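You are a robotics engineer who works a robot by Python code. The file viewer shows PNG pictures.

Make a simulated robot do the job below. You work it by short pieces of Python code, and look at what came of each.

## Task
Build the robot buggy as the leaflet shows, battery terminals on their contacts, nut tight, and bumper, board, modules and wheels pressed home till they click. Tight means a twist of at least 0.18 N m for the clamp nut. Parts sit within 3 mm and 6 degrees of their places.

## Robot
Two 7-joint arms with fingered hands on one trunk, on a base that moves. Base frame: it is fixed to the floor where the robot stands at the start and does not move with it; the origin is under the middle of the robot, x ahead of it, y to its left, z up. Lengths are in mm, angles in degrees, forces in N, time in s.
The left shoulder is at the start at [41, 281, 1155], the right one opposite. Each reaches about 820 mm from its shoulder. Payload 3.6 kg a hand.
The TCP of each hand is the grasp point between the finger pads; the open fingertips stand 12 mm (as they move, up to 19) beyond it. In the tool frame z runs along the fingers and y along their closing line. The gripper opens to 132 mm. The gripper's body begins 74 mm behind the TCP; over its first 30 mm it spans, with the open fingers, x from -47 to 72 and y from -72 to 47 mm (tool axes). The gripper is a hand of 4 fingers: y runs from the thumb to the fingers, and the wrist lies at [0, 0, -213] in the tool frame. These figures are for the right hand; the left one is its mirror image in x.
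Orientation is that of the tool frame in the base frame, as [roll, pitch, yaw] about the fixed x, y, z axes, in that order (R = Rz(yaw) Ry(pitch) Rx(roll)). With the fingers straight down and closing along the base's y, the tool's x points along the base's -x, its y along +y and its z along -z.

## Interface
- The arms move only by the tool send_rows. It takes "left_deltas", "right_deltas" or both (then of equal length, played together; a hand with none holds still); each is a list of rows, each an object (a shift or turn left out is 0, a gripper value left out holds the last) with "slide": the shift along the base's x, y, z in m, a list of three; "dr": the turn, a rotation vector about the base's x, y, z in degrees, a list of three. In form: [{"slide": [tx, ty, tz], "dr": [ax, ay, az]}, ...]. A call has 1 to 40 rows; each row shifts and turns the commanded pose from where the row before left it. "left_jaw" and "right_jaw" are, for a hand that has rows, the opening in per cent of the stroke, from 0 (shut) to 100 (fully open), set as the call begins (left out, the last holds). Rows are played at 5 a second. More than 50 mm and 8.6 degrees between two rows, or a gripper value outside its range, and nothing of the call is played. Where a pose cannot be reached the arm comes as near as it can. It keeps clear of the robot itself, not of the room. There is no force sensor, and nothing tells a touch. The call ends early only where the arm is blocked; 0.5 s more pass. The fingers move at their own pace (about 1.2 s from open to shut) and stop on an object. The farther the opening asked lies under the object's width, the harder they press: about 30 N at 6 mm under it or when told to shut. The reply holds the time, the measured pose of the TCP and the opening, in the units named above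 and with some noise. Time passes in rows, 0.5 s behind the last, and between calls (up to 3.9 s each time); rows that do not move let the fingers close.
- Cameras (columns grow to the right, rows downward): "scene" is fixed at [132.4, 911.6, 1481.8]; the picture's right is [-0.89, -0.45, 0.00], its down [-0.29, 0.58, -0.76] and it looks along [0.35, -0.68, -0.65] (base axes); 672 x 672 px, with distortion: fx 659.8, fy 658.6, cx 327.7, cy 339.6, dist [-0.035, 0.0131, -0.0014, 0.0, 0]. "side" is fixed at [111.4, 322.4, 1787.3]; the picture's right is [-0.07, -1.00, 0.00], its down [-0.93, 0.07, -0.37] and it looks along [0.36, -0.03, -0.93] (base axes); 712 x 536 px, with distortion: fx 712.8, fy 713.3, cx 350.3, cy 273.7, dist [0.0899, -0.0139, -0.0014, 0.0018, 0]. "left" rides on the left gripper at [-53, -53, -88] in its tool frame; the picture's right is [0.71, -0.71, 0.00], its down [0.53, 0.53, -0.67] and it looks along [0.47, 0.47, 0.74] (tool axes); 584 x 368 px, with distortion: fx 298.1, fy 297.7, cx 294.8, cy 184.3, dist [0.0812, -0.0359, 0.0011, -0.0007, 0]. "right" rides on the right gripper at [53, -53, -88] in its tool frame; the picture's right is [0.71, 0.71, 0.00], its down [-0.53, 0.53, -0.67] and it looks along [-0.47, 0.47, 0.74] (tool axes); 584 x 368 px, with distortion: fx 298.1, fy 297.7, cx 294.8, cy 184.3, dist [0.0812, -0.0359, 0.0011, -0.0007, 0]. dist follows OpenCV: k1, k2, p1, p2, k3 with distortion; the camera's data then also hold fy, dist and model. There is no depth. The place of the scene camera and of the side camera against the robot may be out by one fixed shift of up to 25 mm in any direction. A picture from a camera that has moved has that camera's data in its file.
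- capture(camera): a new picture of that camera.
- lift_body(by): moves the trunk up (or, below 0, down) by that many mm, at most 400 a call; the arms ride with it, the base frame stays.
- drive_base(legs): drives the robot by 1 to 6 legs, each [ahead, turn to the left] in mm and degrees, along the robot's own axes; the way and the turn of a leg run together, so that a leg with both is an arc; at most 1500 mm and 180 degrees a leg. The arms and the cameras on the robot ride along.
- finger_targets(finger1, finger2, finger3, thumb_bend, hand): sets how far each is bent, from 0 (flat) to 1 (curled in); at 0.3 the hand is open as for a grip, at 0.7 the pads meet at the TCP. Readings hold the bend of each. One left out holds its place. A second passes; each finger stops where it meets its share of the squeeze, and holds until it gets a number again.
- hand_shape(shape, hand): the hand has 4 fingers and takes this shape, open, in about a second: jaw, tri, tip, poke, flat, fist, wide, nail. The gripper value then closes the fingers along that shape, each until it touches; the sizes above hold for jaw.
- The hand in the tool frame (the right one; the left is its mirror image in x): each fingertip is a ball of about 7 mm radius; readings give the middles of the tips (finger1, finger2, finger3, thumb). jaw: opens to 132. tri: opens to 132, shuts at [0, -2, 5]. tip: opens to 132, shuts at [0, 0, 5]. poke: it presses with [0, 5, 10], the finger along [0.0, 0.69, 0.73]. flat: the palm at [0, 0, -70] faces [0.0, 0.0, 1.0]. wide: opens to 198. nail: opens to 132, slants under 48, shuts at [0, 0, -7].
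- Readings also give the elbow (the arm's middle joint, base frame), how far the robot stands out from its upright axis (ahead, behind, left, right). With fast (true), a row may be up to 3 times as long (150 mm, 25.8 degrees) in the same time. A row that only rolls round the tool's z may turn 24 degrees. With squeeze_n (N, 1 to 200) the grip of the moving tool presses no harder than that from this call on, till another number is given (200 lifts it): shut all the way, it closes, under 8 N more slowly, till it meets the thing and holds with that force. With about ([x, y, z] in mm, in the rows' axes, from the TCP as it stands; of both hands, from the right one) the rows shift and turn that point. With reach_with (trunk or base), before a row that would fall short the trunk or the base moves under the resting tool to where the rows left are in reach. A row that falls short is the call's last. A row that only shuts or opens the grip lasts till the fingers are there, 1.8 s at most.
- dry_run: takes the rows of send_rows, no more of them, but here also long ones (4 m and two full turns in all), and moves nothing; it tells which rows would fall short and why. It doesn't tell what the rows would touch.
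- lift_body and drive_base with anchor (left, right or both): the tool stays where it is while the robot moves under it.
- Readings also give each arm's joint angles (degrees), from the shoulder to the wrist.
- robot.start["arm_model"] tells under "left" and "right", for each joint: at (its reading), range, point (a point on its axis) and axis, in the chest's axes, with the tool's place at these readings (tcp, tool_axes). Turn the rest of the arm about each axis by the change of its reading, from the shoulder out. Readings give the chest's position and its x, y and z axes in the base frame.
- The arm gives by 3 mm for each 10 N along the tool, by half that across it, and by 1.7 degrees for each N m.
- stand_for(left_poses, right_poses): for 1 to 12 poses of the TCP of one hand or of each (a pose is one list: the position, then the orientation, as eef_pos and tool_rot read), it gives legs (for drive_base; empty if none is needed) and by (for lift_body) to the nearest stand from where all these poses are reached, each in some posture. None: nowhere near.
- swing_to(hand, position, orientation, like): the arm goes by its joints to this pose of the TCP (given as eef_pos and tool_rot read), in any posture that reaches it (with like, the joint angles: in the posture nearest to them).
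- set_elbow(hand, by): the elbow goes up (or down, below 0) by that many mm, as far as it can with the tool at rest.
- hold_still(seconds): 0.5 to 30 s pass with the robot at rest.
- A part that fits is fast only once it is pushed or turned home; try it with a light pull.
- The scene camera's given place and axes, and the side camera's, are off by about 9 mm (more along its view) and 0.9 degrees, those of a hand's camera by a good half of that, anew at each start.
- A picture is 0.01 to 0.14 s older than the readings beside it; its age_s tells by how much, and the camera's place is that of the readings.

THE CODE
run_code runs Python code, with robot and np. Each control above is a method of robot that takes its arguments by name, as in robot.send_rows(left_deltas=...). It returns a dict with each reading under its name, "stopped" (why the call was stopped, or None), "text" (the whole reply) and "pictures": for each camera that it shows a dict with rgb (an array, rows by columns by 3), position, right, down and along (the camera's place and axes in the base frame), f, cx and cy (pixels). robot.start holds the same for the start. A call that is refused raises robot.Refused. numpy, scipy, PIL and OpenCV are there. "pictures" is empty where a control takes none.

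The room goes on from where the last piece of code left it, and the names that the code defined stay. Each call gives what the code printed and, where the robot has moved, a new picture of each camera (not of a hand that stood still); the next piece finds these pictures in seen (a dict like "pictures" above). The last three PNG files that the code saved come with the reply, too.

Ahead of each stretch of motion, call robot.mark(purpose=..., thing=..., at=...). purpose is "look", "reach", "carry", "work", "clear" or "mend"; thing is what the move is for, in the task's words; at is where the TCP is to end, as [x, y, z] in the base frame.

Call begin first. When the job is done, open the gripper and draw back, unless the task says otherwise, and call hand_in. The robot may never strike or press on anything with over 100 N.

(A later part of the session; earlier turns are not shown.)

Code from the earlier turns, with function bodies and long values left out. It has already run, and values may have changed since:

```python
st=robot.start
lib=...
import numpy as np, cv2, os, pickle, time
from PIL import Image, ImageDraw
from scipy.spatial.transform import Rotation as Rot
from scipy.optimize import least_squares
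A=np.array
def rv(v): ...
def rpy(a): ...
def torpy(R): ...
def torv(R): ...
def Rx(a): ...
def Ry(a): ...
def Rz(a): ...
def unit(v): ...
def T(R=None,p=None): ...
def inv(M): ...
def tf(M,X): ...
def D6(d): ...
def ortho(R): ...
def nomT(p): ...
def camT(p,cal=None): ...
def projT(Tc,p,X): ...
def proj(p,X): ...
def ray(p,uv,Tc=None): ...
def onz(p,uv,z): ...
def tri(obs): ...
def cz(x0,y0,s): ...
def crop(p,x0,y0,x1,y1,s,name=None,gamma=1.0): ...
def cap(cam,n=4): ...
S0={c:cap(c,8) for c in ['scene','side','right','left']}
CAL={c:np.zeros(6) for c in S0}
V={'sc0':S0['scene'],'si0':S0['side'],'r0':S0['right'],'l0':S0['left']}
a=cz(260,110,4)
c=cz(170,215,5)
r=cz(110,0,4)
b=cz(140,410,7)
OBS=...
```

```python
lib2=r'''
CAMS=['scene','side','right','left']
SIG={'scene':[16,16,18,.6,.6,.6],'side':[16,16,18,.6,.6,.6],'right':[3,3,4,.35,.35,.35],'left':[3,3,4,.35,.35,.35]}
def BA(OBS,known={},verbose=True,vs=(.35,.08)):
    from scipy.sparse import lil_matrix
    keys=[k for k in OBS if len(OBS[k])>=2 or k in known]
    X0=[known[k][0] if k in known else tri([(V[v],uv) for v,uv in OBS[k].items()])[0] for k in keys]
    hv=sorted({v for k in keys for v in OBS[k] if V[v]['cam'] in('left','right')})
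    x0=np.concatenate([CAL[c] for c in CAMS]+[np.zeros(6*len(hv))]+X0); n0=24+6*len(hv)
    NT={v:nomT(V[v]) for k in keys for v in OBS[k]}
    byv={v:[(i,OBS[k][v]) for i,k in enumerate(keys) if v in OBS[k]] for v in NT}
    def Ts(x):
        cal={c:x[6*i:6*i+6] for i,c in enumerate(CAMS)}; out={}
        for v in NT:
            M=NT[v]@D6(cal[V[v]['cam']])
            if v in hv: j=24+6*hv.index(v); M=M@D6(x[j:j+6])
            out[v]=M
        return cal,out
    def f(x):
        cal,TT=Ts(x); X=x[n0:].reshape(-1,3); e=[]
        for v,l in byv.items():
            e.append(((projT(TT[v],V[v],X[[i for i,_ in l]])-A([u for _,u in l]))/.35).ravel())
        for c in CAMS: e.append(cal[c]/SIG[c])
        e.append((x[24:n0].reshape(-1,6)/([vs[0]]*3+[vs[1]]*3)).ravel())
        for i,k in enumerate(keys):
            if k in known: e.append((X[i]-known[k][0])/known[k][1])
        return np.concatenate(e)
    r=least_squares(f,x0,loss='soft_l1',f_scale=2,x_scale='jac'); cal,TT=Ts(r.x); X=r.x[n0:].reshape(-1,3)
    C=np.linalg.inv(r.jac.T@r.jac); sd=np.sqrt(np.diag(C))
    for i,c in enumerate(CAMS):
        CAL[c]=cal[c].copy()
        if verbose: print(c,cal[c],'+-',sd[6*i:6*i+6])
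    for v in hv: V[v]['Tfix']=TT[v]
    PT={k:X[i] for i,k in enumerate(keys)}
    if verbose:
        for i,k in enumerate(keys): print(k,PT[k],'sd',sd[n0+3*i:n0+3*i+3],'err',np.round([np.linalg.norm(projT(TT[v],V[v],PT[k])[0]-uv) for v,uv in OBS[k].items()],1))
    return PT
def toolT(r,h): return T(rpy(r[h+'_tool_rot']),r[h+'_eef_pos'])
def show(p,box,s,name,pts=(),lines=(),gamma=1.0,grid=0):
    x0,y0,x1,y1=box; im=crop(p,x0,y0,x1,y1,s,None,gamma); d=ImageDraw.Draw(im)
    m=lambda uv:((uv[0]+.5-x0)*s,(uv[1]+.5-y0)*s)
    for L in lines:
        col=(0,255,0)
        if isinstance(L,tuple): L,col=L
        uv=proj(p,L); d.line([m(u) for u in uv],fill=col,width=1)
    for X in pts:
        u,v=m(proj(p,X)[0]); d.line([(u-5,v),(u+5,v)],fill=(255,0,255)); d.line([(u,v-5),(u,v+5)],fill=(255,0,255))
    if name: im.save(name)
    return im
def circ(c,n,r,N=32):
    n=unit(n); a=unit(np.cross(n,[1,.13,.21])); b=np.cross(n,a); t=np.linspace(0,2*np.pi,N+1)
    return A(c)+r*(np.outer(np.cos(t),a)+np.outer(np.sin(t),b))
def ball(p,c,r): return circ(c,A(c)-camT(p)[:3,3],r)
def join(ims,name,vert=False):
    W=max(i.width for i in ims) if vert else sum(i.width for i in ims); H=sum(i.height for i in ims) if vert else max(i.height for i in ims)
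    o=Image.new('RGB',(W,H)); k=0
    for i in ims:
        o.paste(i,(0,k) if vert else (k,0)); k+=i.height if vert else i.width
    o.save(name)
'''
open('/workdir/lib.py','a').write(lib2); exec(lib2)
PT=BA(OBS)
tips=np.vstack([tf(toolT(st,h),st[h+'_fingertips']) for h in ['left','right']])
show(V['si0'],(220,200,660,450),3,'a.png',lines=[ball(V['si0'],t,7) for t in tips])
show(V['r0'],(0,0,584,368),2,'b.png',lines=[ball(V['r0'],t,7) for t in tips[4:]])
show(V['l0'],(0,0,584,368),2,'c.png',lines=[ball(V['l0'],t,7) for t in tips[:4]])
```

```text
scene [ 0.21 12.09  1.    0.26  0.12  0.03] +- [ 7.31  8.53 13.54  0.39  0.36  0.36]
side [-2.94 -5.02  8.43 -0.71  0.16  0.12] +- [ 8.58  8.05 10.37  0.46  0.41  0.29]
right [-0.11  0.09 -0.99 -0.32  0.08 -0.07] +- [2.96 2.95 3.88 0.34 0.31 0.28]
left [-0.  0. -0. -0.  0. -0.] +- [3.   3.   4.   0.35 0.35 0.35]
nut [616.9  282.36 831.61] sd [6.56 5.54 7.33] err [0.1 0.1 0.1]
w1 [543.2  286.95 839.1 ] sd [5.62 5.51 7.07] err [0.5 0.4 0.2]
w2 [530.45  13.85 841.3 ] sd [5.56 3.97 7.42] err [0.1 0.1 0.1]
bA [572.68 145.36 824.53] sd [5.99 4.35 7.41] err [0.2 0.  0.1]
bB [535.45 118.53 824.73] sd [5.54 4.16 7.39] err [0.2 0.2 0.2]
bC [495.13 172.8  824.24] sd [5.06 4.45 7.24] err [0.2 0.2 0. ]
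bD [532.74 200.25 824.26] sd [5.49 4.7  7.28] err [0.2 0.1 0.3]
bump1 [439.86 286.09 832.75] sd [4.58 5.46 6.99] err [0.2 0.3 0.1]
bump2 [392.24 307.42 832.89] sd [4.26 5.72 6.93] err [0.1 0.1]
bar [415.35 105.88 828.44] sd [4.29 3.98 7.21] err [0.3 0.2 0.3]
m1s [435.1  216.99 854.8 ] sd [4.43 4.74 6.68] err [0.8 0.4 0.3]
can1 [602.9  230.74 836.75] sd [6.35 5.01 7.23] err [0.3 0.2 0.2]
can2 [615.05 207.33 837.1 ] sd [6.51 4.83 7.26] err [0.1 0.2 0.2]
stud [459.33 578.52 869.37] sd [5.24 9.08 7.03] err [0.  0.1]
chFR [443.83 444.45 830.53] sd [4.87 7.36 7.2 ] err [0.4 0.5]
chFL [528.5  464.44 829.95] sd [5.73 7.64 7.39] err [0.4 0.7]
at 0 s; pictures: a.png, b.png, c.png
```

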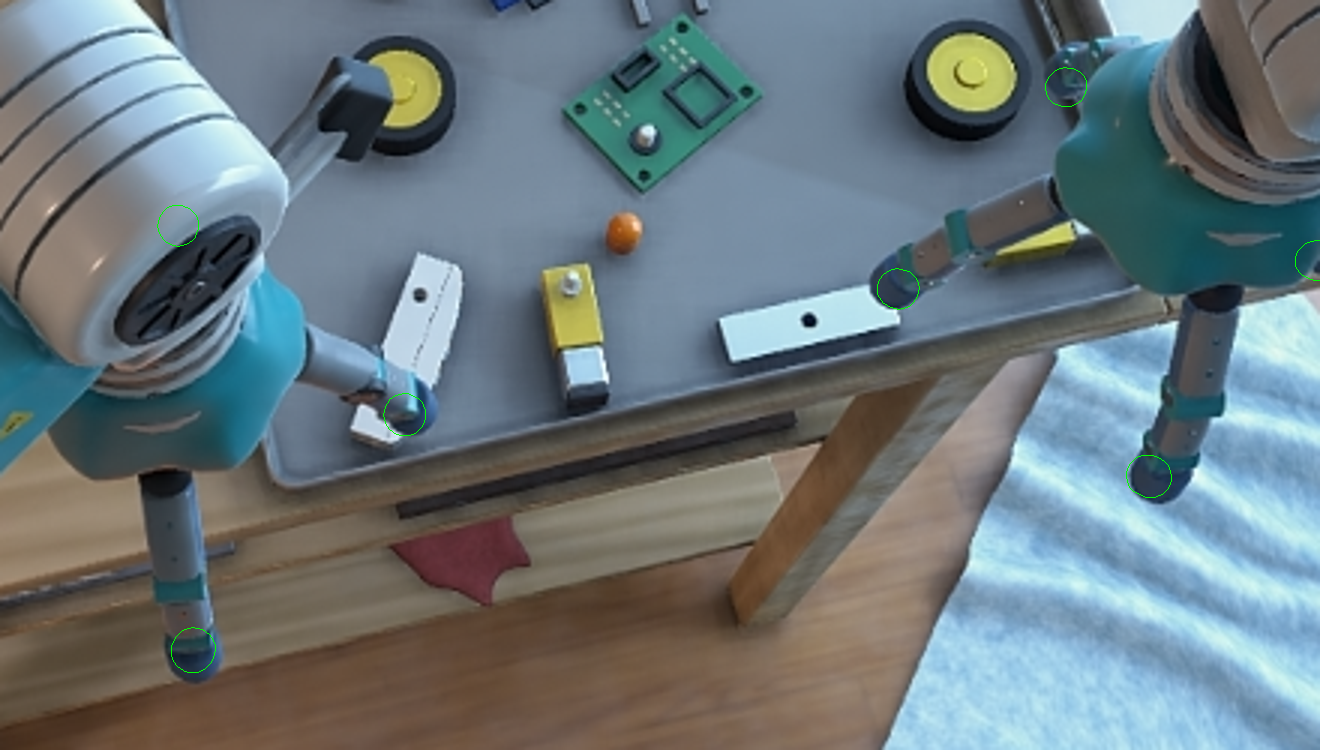

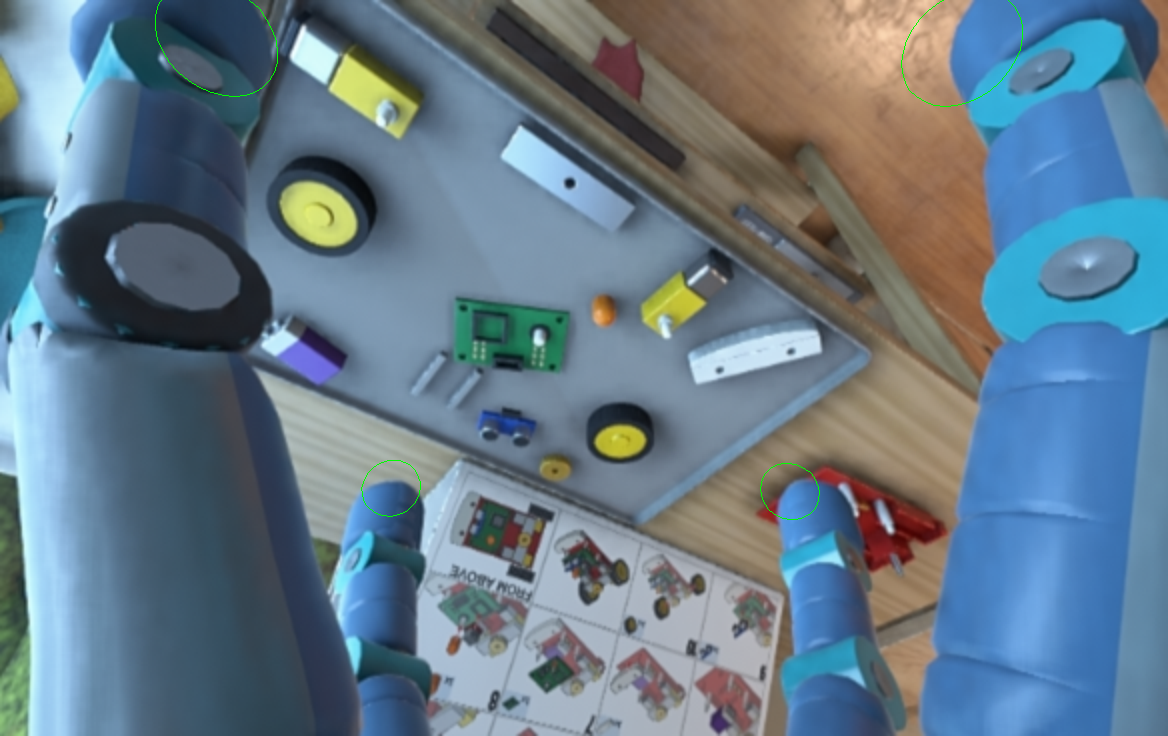

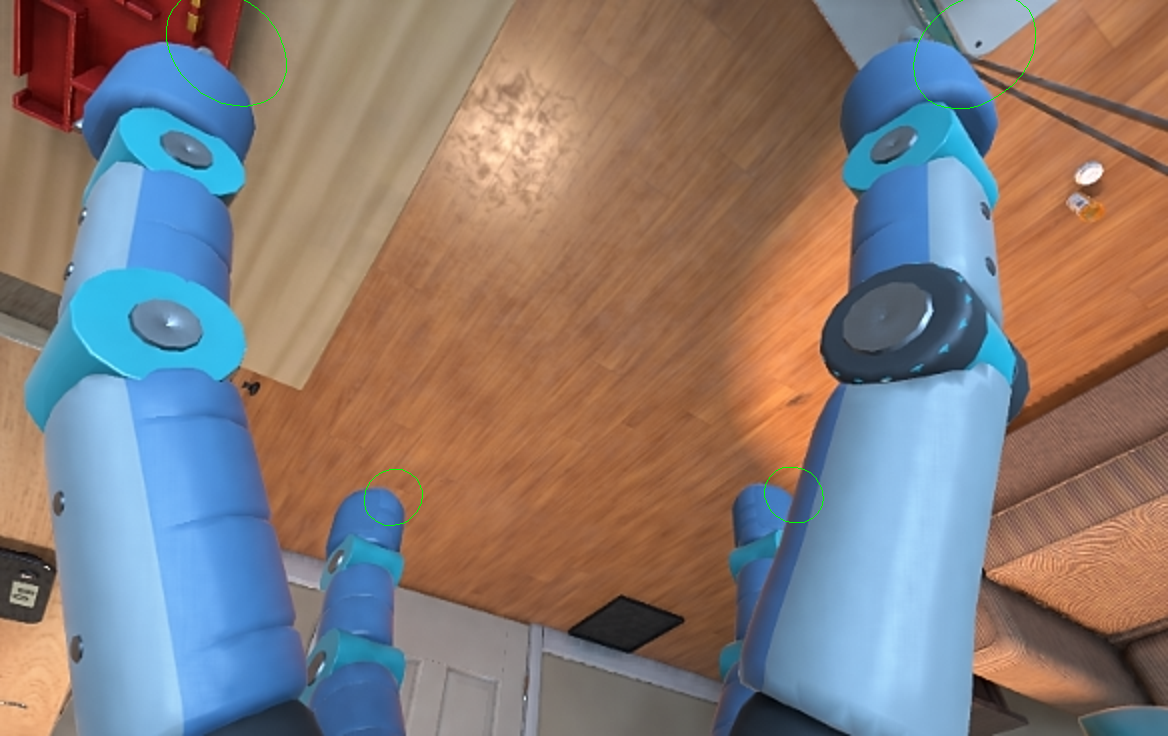

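```python
sc,si,r0,l0=V['sc0'],V['si0'],V['r0'],V['l0']
print('estop',tri([(sc,A([506,502])),(si,A([536,506]))]))
print('table edge side',onz(si,[[18,424],[150,410],[300,374],[600,305],[0,120],[380,45]],819))
print('table edge scene',onz(sc,[[297,660],[376,432],[435,262],[0,634]],819))
print('table corner left cam',onz(l0,[[150,194],[258,0],[0,135]],819))
print('floor things',onz(l0,[[542,102],[544,86],[490,215],[583,165],[520,368],[312,312],[230,300],[400,330]],0))
print('base',onz(sc,[[430,628],[440,590],[480,668]],80), onz(si,[[396,487],[441,484],[600,473]],130))
print('legs',onz(si,[[470,408],[210,470]],0),onz(sc,[[381,543]],0))
print('towel',onz(si,[[505,475],[560,318],[660,300]],0),onz(sc,[[460,548],[375,450],[440,348]],0))
crop(sc,300,330,672,672,3,'a.png'); crop(si,0,330,712,536,2,'b.png',gamma=.8)
```

```text
estop (array([171.41, -57.42, 251.29]), array([ 1.49,  0.54, -0.09, -1.39]))
table edge side [[304.44 746.52 819.  ]
 [308.26 576.97 819.  ]
 [341.16 375.24 819.  ]
 [409.09 -50.4  819.  ]
 [772.78 812.28 819.  ]
 [874.23 217.73 819.  ]]
table edge scene [[285.81 673.29 819.  ]
 [337.49 363.38 819.  ]
 [406.82 -58.68 819.  ]
 [565.98 788.49 819.  ]]
table corner left cam [[288.61 744.53 819.  ]
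 [343.2  401.69 819.  ]
 [486.08 780.52 819.  ]]
floor things [[ -789.12    27.63     0.  ]
 [ -718.96    -0.17     0.  ]
 [-1346.64   457.61     0.  ]
 [-1289.21     0.12     0.  ]
 [-4049.87  1252.85     0.  ]
 [-1529.54  2015.14     0.  ]
 [ -906.91  2337.03     0.  ]
 [-2343.98  1672.41     0.  ]]
base [[239.28 205.79  80.  ]
 [250.09 111.29  80.  ]
 [116.45 240.53  80.  ]] [[ 232.1   212.08  130.  ]
 [ 231.41  112.29  130.  ]
 [ 232.03 -238.9   130.  ]]
legs [[413.72   1.43   0.  ]
 [314.   644.77   0.  ]] [435.18   9.52   0.  ]
towel [[ 250.39  -59.13    0.  ]
 [ 628.15 -261.4     0.  ]
 [ 658.11 -523.91    0.  ]] [[ 250.59  -67.      0.  ]
 [ 573.47 -266.66    0.  ]
 [ 557.94 -784.02    0.  ]]
at 0 s; pictures: a.png, b.png
```

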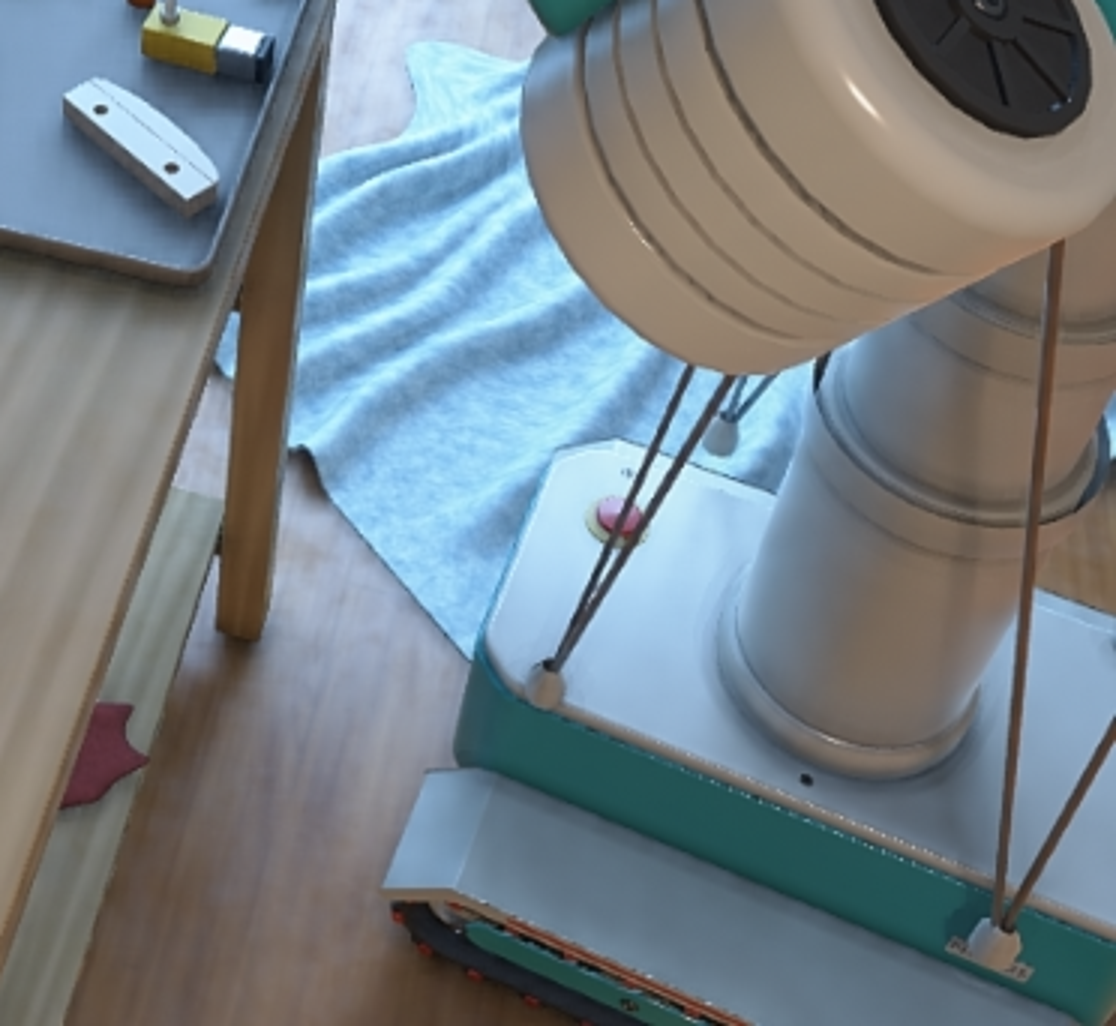

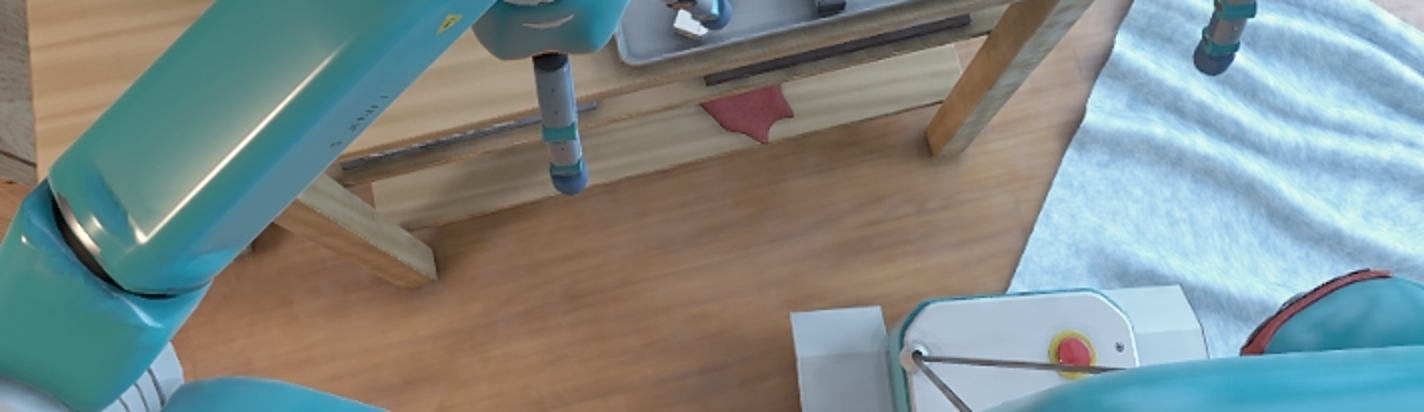

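```python
robot.mark(purpose="look",thing="right hand's idle fingers, before the motor",at=[349,58,1077])
R=robot.finger_targets(finger1=1.0,finger3=0.0,hand='right')
print(R['text'])
p=cap('right'); s=cap('side'); c_=cap('scene')
join([crop(s,480,120,712,400,3),crop(p,0,0,584,368,1.5)],'a.png')
```

```text
clock: 2.0
left_eef_pos: [311.9, 377.0, 1096.0]
left_tool_rot: [179.9, 0.0, -180.0]
left_opening: 131.9
left_shape: jaw
left_bend: [0.3, 0.3, 0.3, 0.3]
left_fingertips: [[-72.8, -0.4, 4.9], [0.2, 73.3, 4.8], [72.4, 0.4, 4.9], [0.2, -73.0, 4.3]]
left_joint angles: [47.9, 89.4, -12.9, 125.7, -67.1, 111.7, -35.4]
left_elbow: [137.3, 575.2, 1191.8]
right_eef_pos: [348.6, 59.4, 1077.0]
right_tool_rot: [-180.0, -0.2, -179.9]
right_opening: 64.3
right_shape: fingers
right_bend: [0.89, 0.3, 0.0, 0.31]
right_fingertips: [[-15.3, 0.3, -21.3], [-0.2, 71.5, 4.9], [-97.7, 0.6, -11.3], [0.3, -73.3, 5.2]]
right_joint angles: [92.2, 9.0, -47.6, 89.6, 87.6, -115.3, 7.1]
right_elbow: [351.8, -203.7, 1173.6]
trunk travel left (down, up): [-425.0, 251.0]
robot x, y, heading: [-1.1, -1.8, 0.3]
stands out: [457.0, 250.0, 644.0, 350.0]
chest position: [7.6, 0.1, 1148.2]
chest axes: [[0.9996, 0.0, -0.0294], [0.0, 1.0, 0.0], [0.0294, 0.0, 0.9996]]
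at 2 s; pictures: scene, right, side, a.png
```

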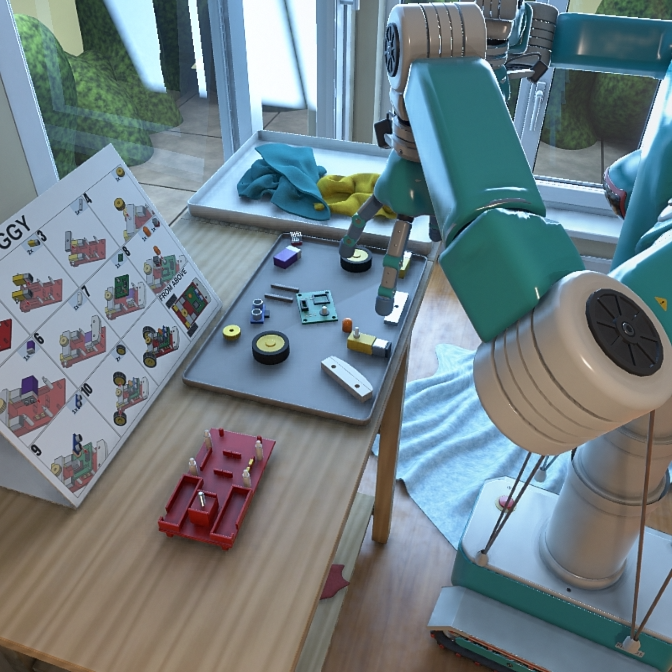

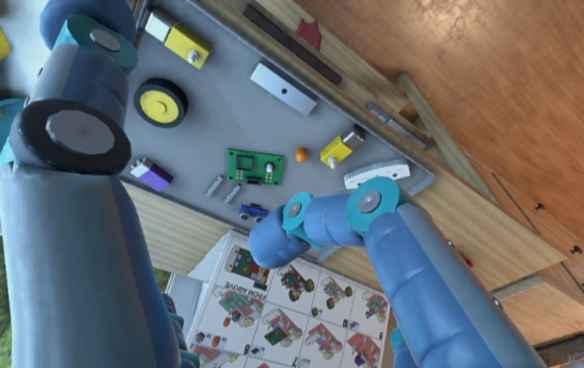

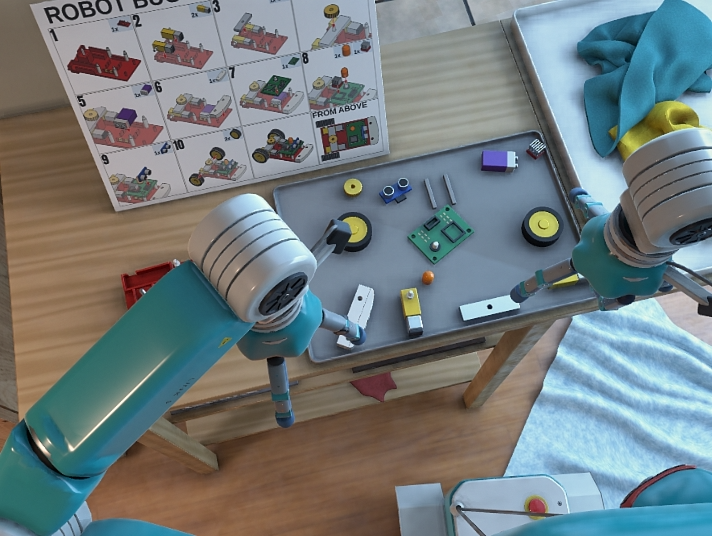

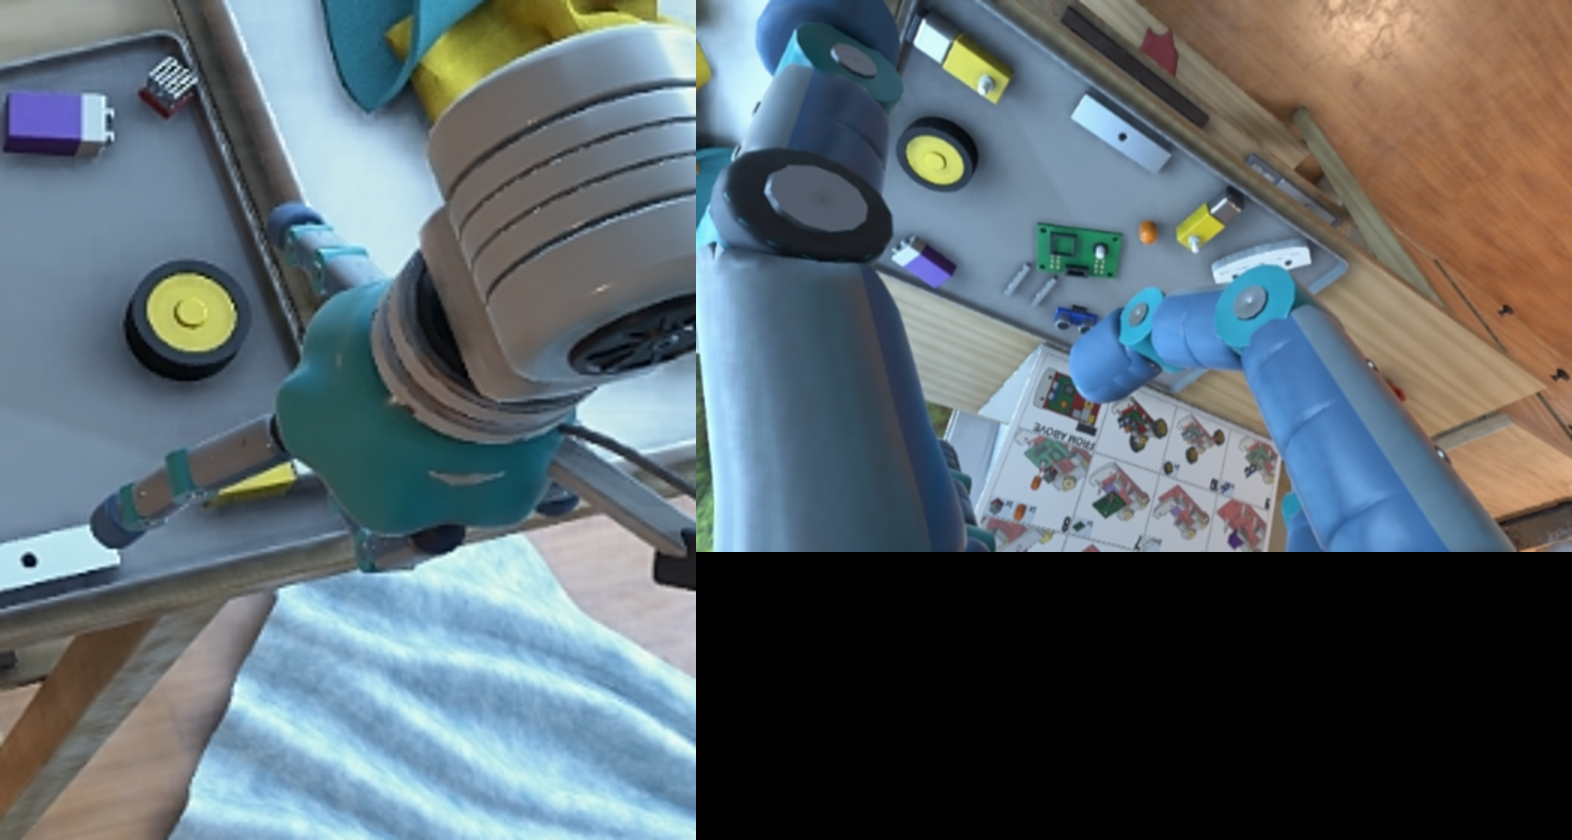

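```python
V['r1']=p
def tiles(p,cs,half,s,name,gamma=1.0,cols=4,marks=None):
    ims=[]
    for i,(u,v) in enumerate(cs):
        x0,y0=int(round(u))-half,int(round(v))-half
        im=crop(p,x0,y0,x0+2*half,y0+2*half,s,None,gamma); d=ImageDraw.Draw(im)
        d.text((3,3),f'{i}:({u:.1f},{v:.1f})',fill=(255,255,0))
        X,Y=(u+.5-x0)*s,(v+.5-y0)*s
        for a,b in[((X-9,Y),(X-3,Y)),((X+3,Y),(X+9,Y)),((X,Y-9),(X,Y-3)),((X,Y+3),(X,Y+9))]: d.line([a,b],fill=(255,0,255))
        ims.append(im)
    n=2*half*s; rows=(len(ims)+cols-1)//cols; o=Image.new('RGB',(n*min(cols,len(ims)),n*rows))
    for i,im in enumerate(ims): o.paste(im,((i%cols)*n,(i//cols)*n))
    if name: o.save(name)
    return o
tiles(V['r0'],[(95,35),(522,35),(545,133),(176,279),(427,277),(437,334),(90,133)],30,6,'a.png')
tiles(V['l0'],[(93,73),(446,72),(84,161),(169,279),(158,333),(441,158)],30,6,'b.png')
tiles(V['r1'],[(105,39),(294,209),(369,201),(82,131)],30,6,'c.png')
```

```text
at 2 s; pictures: a.png, b.png, c.png
```

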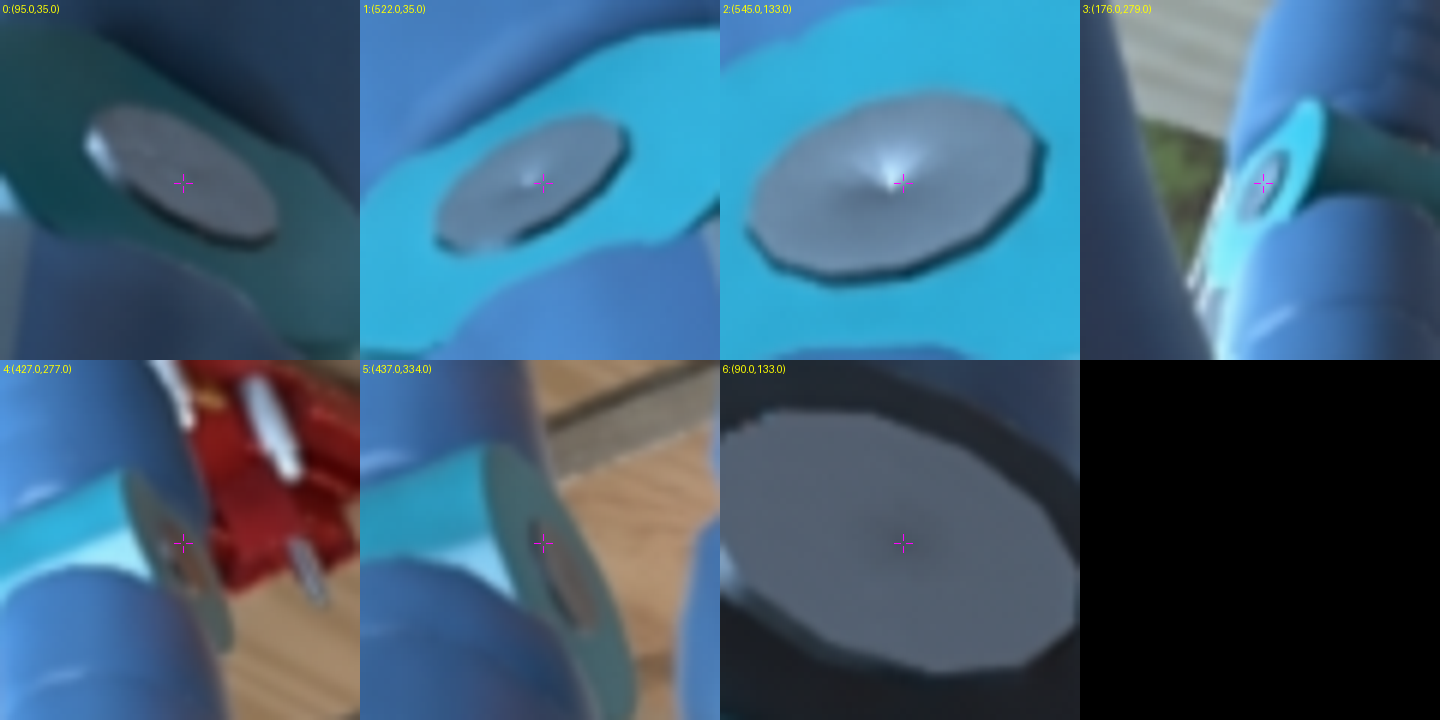

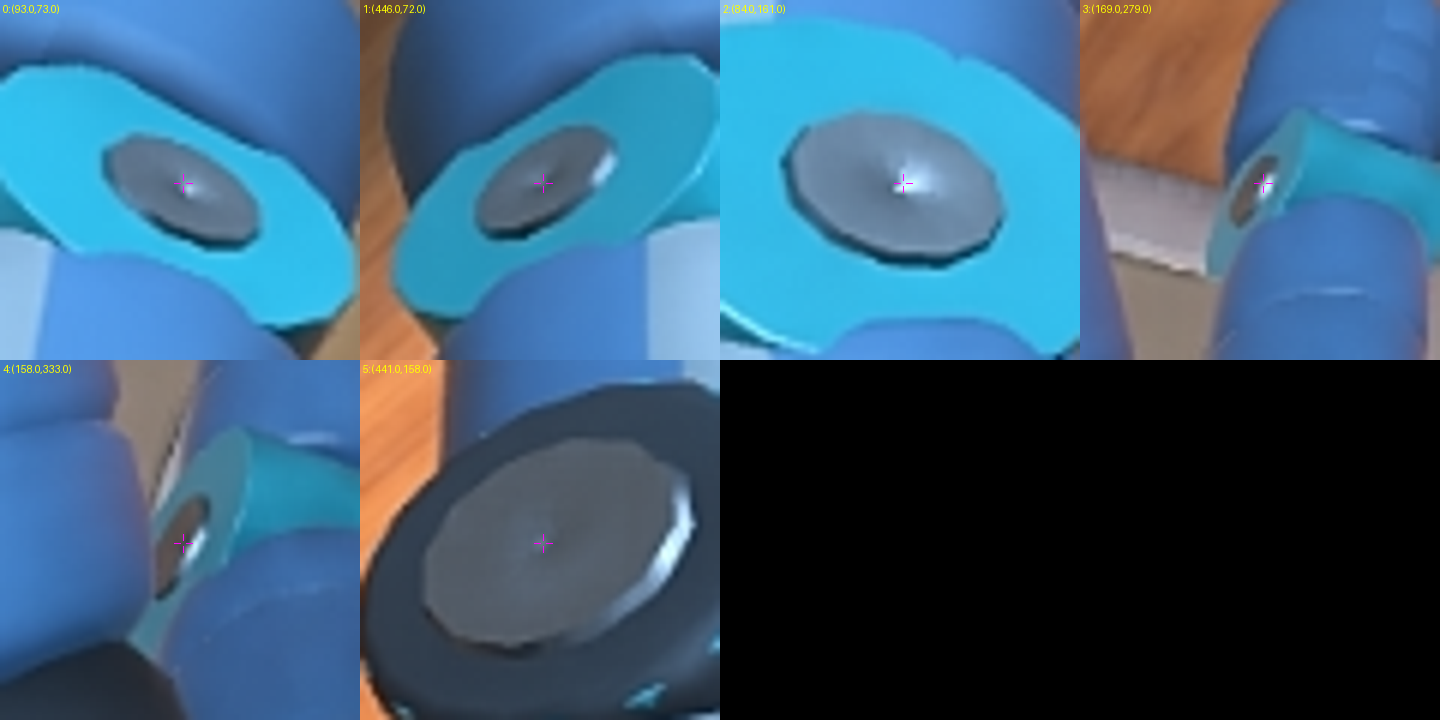

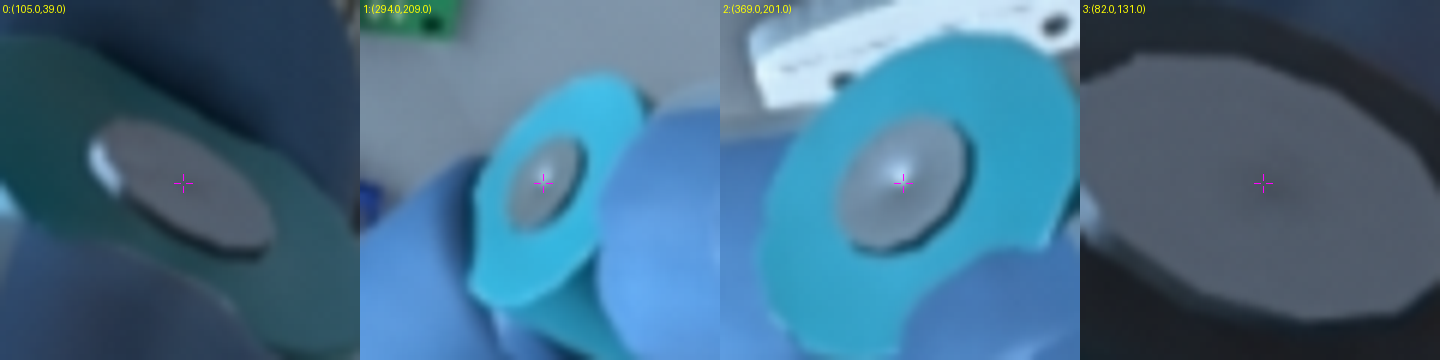

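```python
def nomHC(h):
    sx=1 if h=='right' else -1
    r_=A([.7071,.7071*sx,0]); al=unit([-.4725*sx,.4725,.744]); d_=np.cross(al,r_)
    return T(np.stack([r_,d_,al],1),[53*sx,-53,-88])
for h,v in [('right','r0'),('left','l0')]:
    print(inv(toolT(st,h))@nomT(V[v]))
print(inv(toolT(R,'right'))@nomT(V['r1']))
# pins: (finger dir, side dir, joint, uv)
pins={'right':[((0,-1),(1,0),'d',(95,34)),((1,0),(0,-1),'d',(519.8,35)),((1,0),(0,-1),'m',(543,133.8)),((-1,0),(0,-1),'d',(175.8,279.5)),((0,1),(1,0),'d',(427.3,280.5)),((0,1),(1,0),'m',(440.3,339))],
'left':[((-1,0),(0,-1),'d',(93.4,73.9)),((0,-1),(-1,0),'d',(446,71.7)),((-1,0),(0,-1),'m',(83.3,161.3)),((0,1),(-1,0),'d',(167.8,280.5)),((0,1),(-1,0),'m',(157.9,333.8))]}
def f(x):
    e=[]; g={'d':x[12:15],'m':x[15:18]}
    for i,h in enumerate(['right','left']):
        Tc=nomHC(h)@D6(x[6*i:6*i+6]); p=V[h[0]+'0']
        for fd,sd,j,uv in pins[h]:
            r_,z_,w_=g[j]; X=[fd[0]*r_+sd[0]*w_,fd[1]*r_+sd[1]*w_,z_]
            e+=list((projT(Tc,p,X)[0]-uv)/1.0)
        e+=list(x[6*i:6*i+6]/SIG[h])
    return A(e)
r_=least_squares(f,np.r_[np.zeros(12),75,-10,9,70,-35,9]); print(r_.x,r_.fun); print(np.sqrt(np.diag(np.linalg.inv(r_.jac.T@r_.jac))))
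HE0=r_.x.copy()
for i,h in enumerate(['right','left']):
    Tc=nomHC(h)@D6(HE0[6*i:6*i+6]); print(h,Tc[:3,3])
Tc=nomHC('right')@D6(HE0[:6])
for uv,w in [((294.3,209),HE0[14]),((369,201.4),HE0[17]),((268,245),0)]:
    o,d=ray(V['r1'],uv,Tc); print(o+d[0]*(-w-o[1])/d[0][1])
```

```text
[[  0.71  -0.52  -0.47  52.85]
 [  0.71   0.53   0.47 -53.51]
 [  0.    -0.67   0.74 -87.31]
 [  0.     0.     0.     1.  ]]
[[  0.71   0.52   0.47 -54.75]
 [ -0.71   0.53   0.47 -52.95]
 [ -0.    -0.67   0.74 -88.5 ]
 [  0.     0.     0.     1.  ]]
[[  0.71  -0.53  -0.48  53.3 ]
 [  0.71   0.52   0.47 -55.31]
 [  0.    -0.67   0.74 -87.41]
 [  0.     0.     0.     1.  ]]
[ -2.72   1.73   6.44  -0.5    0.08   0.04   5.33  -0.95  -5.2   -0.18   0.06   0.41  64.79 -20.32   6.45  55.29 -45.33   6.88] [ 0.64  0.46  0.75 -0.77 -0.55 -0.35 -0.27  0.71 -0.49 -0.48 -0.65  1.14 -0.91  0.58  1.61 -1.44  0.22  0.12  0.33 -0.31  0.08  0.5  -0.26 -0.31  0.15  0.01
 -0.    0.27  1.78 -0.32 -1.3  -0.52  0.16  1.18]
[0.39 2.1  2.68 0.19 0.21 0.14 0.51 2.15 2.97 0.22 0.27 0.17 2.15 2.92 0.31 1.83 2.56 0.34]
right [ 47.13 -50.97 -84.36]
left [-52.19 -59.73 -91.23]
[  2.56  -6.45 -25.97]
[ 25.77  -6.88 -39.22]
[-16.07   0.   -25.49]
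at 2 s; pictures: none, as the robot has not moved
```

```python
lib3=r'''
AM=robot.start['arm_model']
def fk(h,q,full=False):
    m=AM[h]; M=np.eye(4); pts=[]
    for i in range(7):
        p=A(m['point'][i]); Rr=rv(unit(m['axis'][i])*(q[i]-m['at'][i])); pts.append(tf(M,p)); M=M@T(Rr,p-Rr@p)
    Mt=M@T(ortho(A(m['tool_axes']).T),m['tcp'])
    return (Mt,A(pts)) if full else Mt
def chestT(r): return T(ortho(A(r['chest axes']).T),r['chest position'])
def standT(x,y,hd,dz=0): return T(Rz(hd),[x,y,dz])@T(Ry(1.7),[8.7,1.9,1148.2])
def ik(h,Mt,C,q0,w=.02,marg=3):
    Ml=inv(C)@Mt; rg=A(AM[h]['range']); lo,hi=rg[:,0]+marg,rg[:,1]-marg; q0=np.clip(q0,lo+.01,hi-.01)
    def f(q):
        M=fk(h,q); return np.r_[M[:3,3]-Ml[:3,3],4*torv(M[:3,:3]@Ml[:3,:3].T),w*(q-q0)]
    r=least_squares(f,q0,bounds=(lo,hi),max_nfev=60); return r.x,np.linalg.norm(r.fun[:6])
def down(yaw): return rpy([180,0,180+yaw])   # yaw 0: tool x along -x, tool y along +y
'''
open('/workdir/lib.py','a').write(lib3); exec(lib3)
for h in ['left','right']:
    M,pts=fk(h,st[h+'_joint angles'],True); print((chestT(st)@M)[:3,3],np.linalg.norm(np.diff(pts,axis=0),axis=1))
pts={'m2':onz(r0,[178,42],841),'m1':onz(si,[411,310],841),'bat':onz(si,[500,158],839),'drv':onz(si,[537,146],842),'bea':onz(si,[428,277],835)}
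print(pts)
tg={'right':{'drv':(*pts['drv'][:2],835),'bat':(*pts['bat'][:2],835),'nut':(617,282,835),'m2':(420,-10,835),'bump':(416,297,835),'mL':(495,565,850),'stud':(459,578,870),'chF':(486,460,850)},
    'left':{'stud':(459,578,870),'chF':(486,460,850),'w1':(543,287,835),'nut':(617,282,835)}}
for sx,sy,hd in [(30,350,8),(30,400,8),(20,420,12),(40,380,3),(50,330,10)]:
    C=standT(sx,sy,hd); out=[]
    for h in tg:
        sh=tf(C,AM[h]['point'][1])
        for k,v in tg[h].items():
            q0=A(st[h+'_joint angles']); q0[6]=0
            best=min(ik(h,T(down(yw),v),C,q0)[1] for yw in (0,))
            out.append(f'{h[0]}-{k}:{np.linalg.norm(A(v[:2])-sh[:2]):.0f}/{best:.0f}')
    print((sx,sy,hd),' '.join(out))
```

```text
[ 311.71  377.6  1099.3 ] [ 68.05  93.58 220.31  96.62 195.88  54.92]
[ 349.43   58.04 1077.7 ] [ 67.94  93.6  220.33  96.63 195.83  54.92]
{'m2': array([449.97,  -7.83, 841.  ]), 'm1': array([414.22, 216.56, 841.  ]), 'bat': array([642.17,  59.2 , 839.  ]), 'drv': array([656.11,   2.55, 842.  ]), 'bea': array([463.03, 186.75, 835.  ])}
(30, 350, 8) r-drv:546/0 r-bat:527/0 r-nut:538/0 r-m2:318/0 r-bump:367/0 r-mL:612/13 r-stud:601/4 r-chF:527/0 l-stud:430/0 l-chF:486/0 l-w1:618/15 l-nut:683/62
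(30, 400, 8) r-drv:556/0 r-bat:531/0 r-nut:522/0 r-m2:337/0 r-bump:341/0 r-mL:573/0 r-stud:560/0 r-chF:492/0 l-stud:439/0 l-chF:506/0 l-w1:647/37 l-nut:710/83
(20, 420, 12) r-drv:555/0 r-bat:528/0 r-nut:507/0 r-m2:342/0 r-bump:322/0 r-mL:548/0 r-stud:534/0 r-chF:469/0 l-stud:473/0 l-chF:541/0 l-w1:683/66 l-nut:746/111
(40, 380, 3) r-drv:563/0 r-bat:542/0 r-nut:543/0 r-m2:339/0 r-bump:366/0 r-mL:602/7 r-stud:590/0 r-chF:520/0 l-stud:400/0 l-chF:465/0 l-w1:607/7 l-nut:669/52
(50, 330, 10) r-drv:515/0 r-bat:497/0 r-nut:518/0 r-m2:285/0 r-bump:355/0 r-mL:608/11 r-stud:599/4 r-chF:519/0 l-stud:417/0 l-chF:469/0 l-w1:598/1 l-nut:664/48
at 2 s; pictures: none, as the robot has not moved
```

```python
robot.mark(purpose="reach",thing="stand in front of the chassis and the tray",at=[365,522,1077])
R=robot.drive_base(legs=[[0,95],[405,0],[0,-86],[62,0]])
print(R['text'])
```

```text
clock: 13.6
left_eef_pos: [281.1, 830.1, 1096.6]
left_tool_rot: [180.0, -0.1, -171.8]
left_opening: 131.9
left_shape: jaw
left_bend: [0.3, 0.3, 0.3, 0.3]
left_fingertips: [[-72.8, -0.4, 4.9], [0.2, 73.3, 4.8], [72.4, 0.4, 4.9], [0.2, -73.0, 4.3]]
left_joint angles: [47.8, 89.4, -12.9, 125.6, -67.0, 111.7, -35.4]
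left_elbow: [80.2, 1004.0, 1192.5]
right_eef_pos: [364.1, 519.3, 1076.9]
right_tool_rot: [-180.0, -0.1, -171.8]
right_opening: 71.7
right_shape: fingers
right_bend: [1.0, 0.3, 0.0, 0.32]
right_fingertips: [[-16.8, -0.1, -39.2], [-0.2, 71.5, 4.9], [-97.7, 0.6, -11.3], [0.3, -73.3, 5.2]]
right_joint angles: [92.1, 9.0, -47.6, 89.6, 87.6, -115.3, 7.1]
right_elbow: [404.4, 256.2, 1168.7]
trunk travel left (down, up): [-425.0, 251.0]
robot x, y, heading: [27.8, 408.7, 8.2]
stands out: [457.0, 259.0, 644.0, 351.0]
chest position: [34.6, 413.1, 1147.4]
chest axes: [[0.9892, 0.1433, -0.0295], [-0.1434, 0.9897, 0.0001], [0.0292, 0.0041, 0.9996]]
at 14 s; pictures: scene, right, left, side
```

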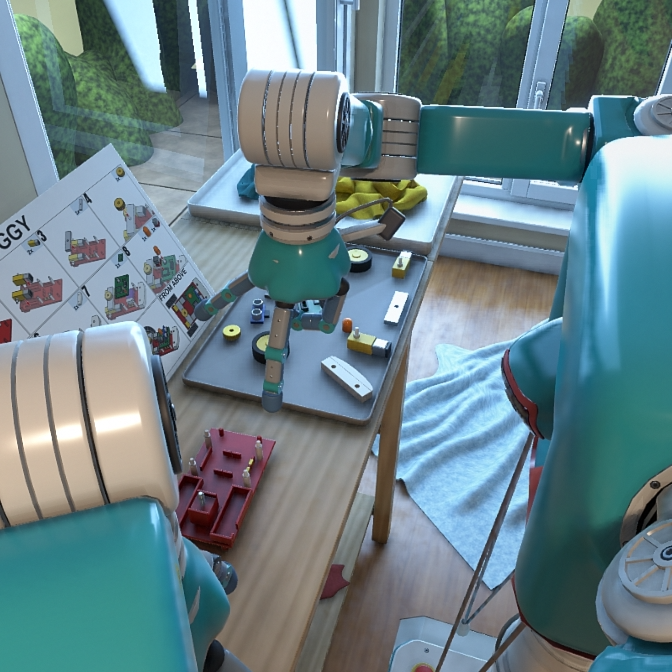

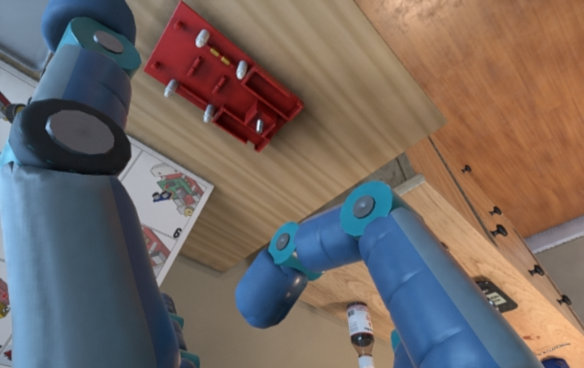

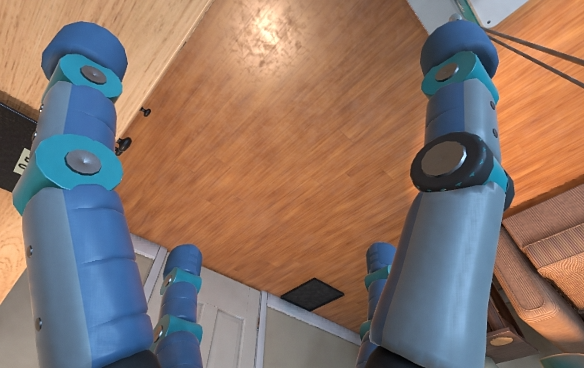

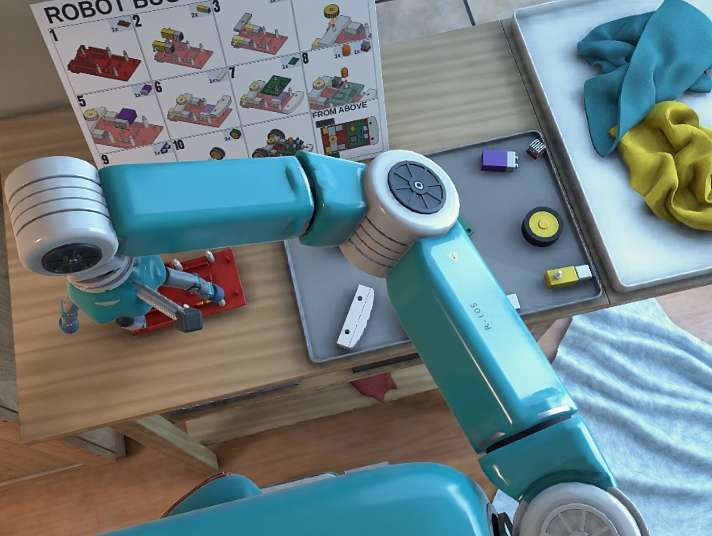

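```python
V['r2']=cap('right',8); V['si2']=cap('side',6); V['sc2']=cap('scene',6); R2=R
crop(V['r2'],135,0,315,160,8,'a.png',gamma=.8)
crop(V['sc0'],150,420,290,560,9,'b.png',gamma=.75)
join([crop(V['si2'],110,235,260,345,6,gamma=.8),crop(V['si2'],530,245,610,305,8)],'c.png')
```

```text
at 14 s; pictures: a.png, b.png, c.png
```

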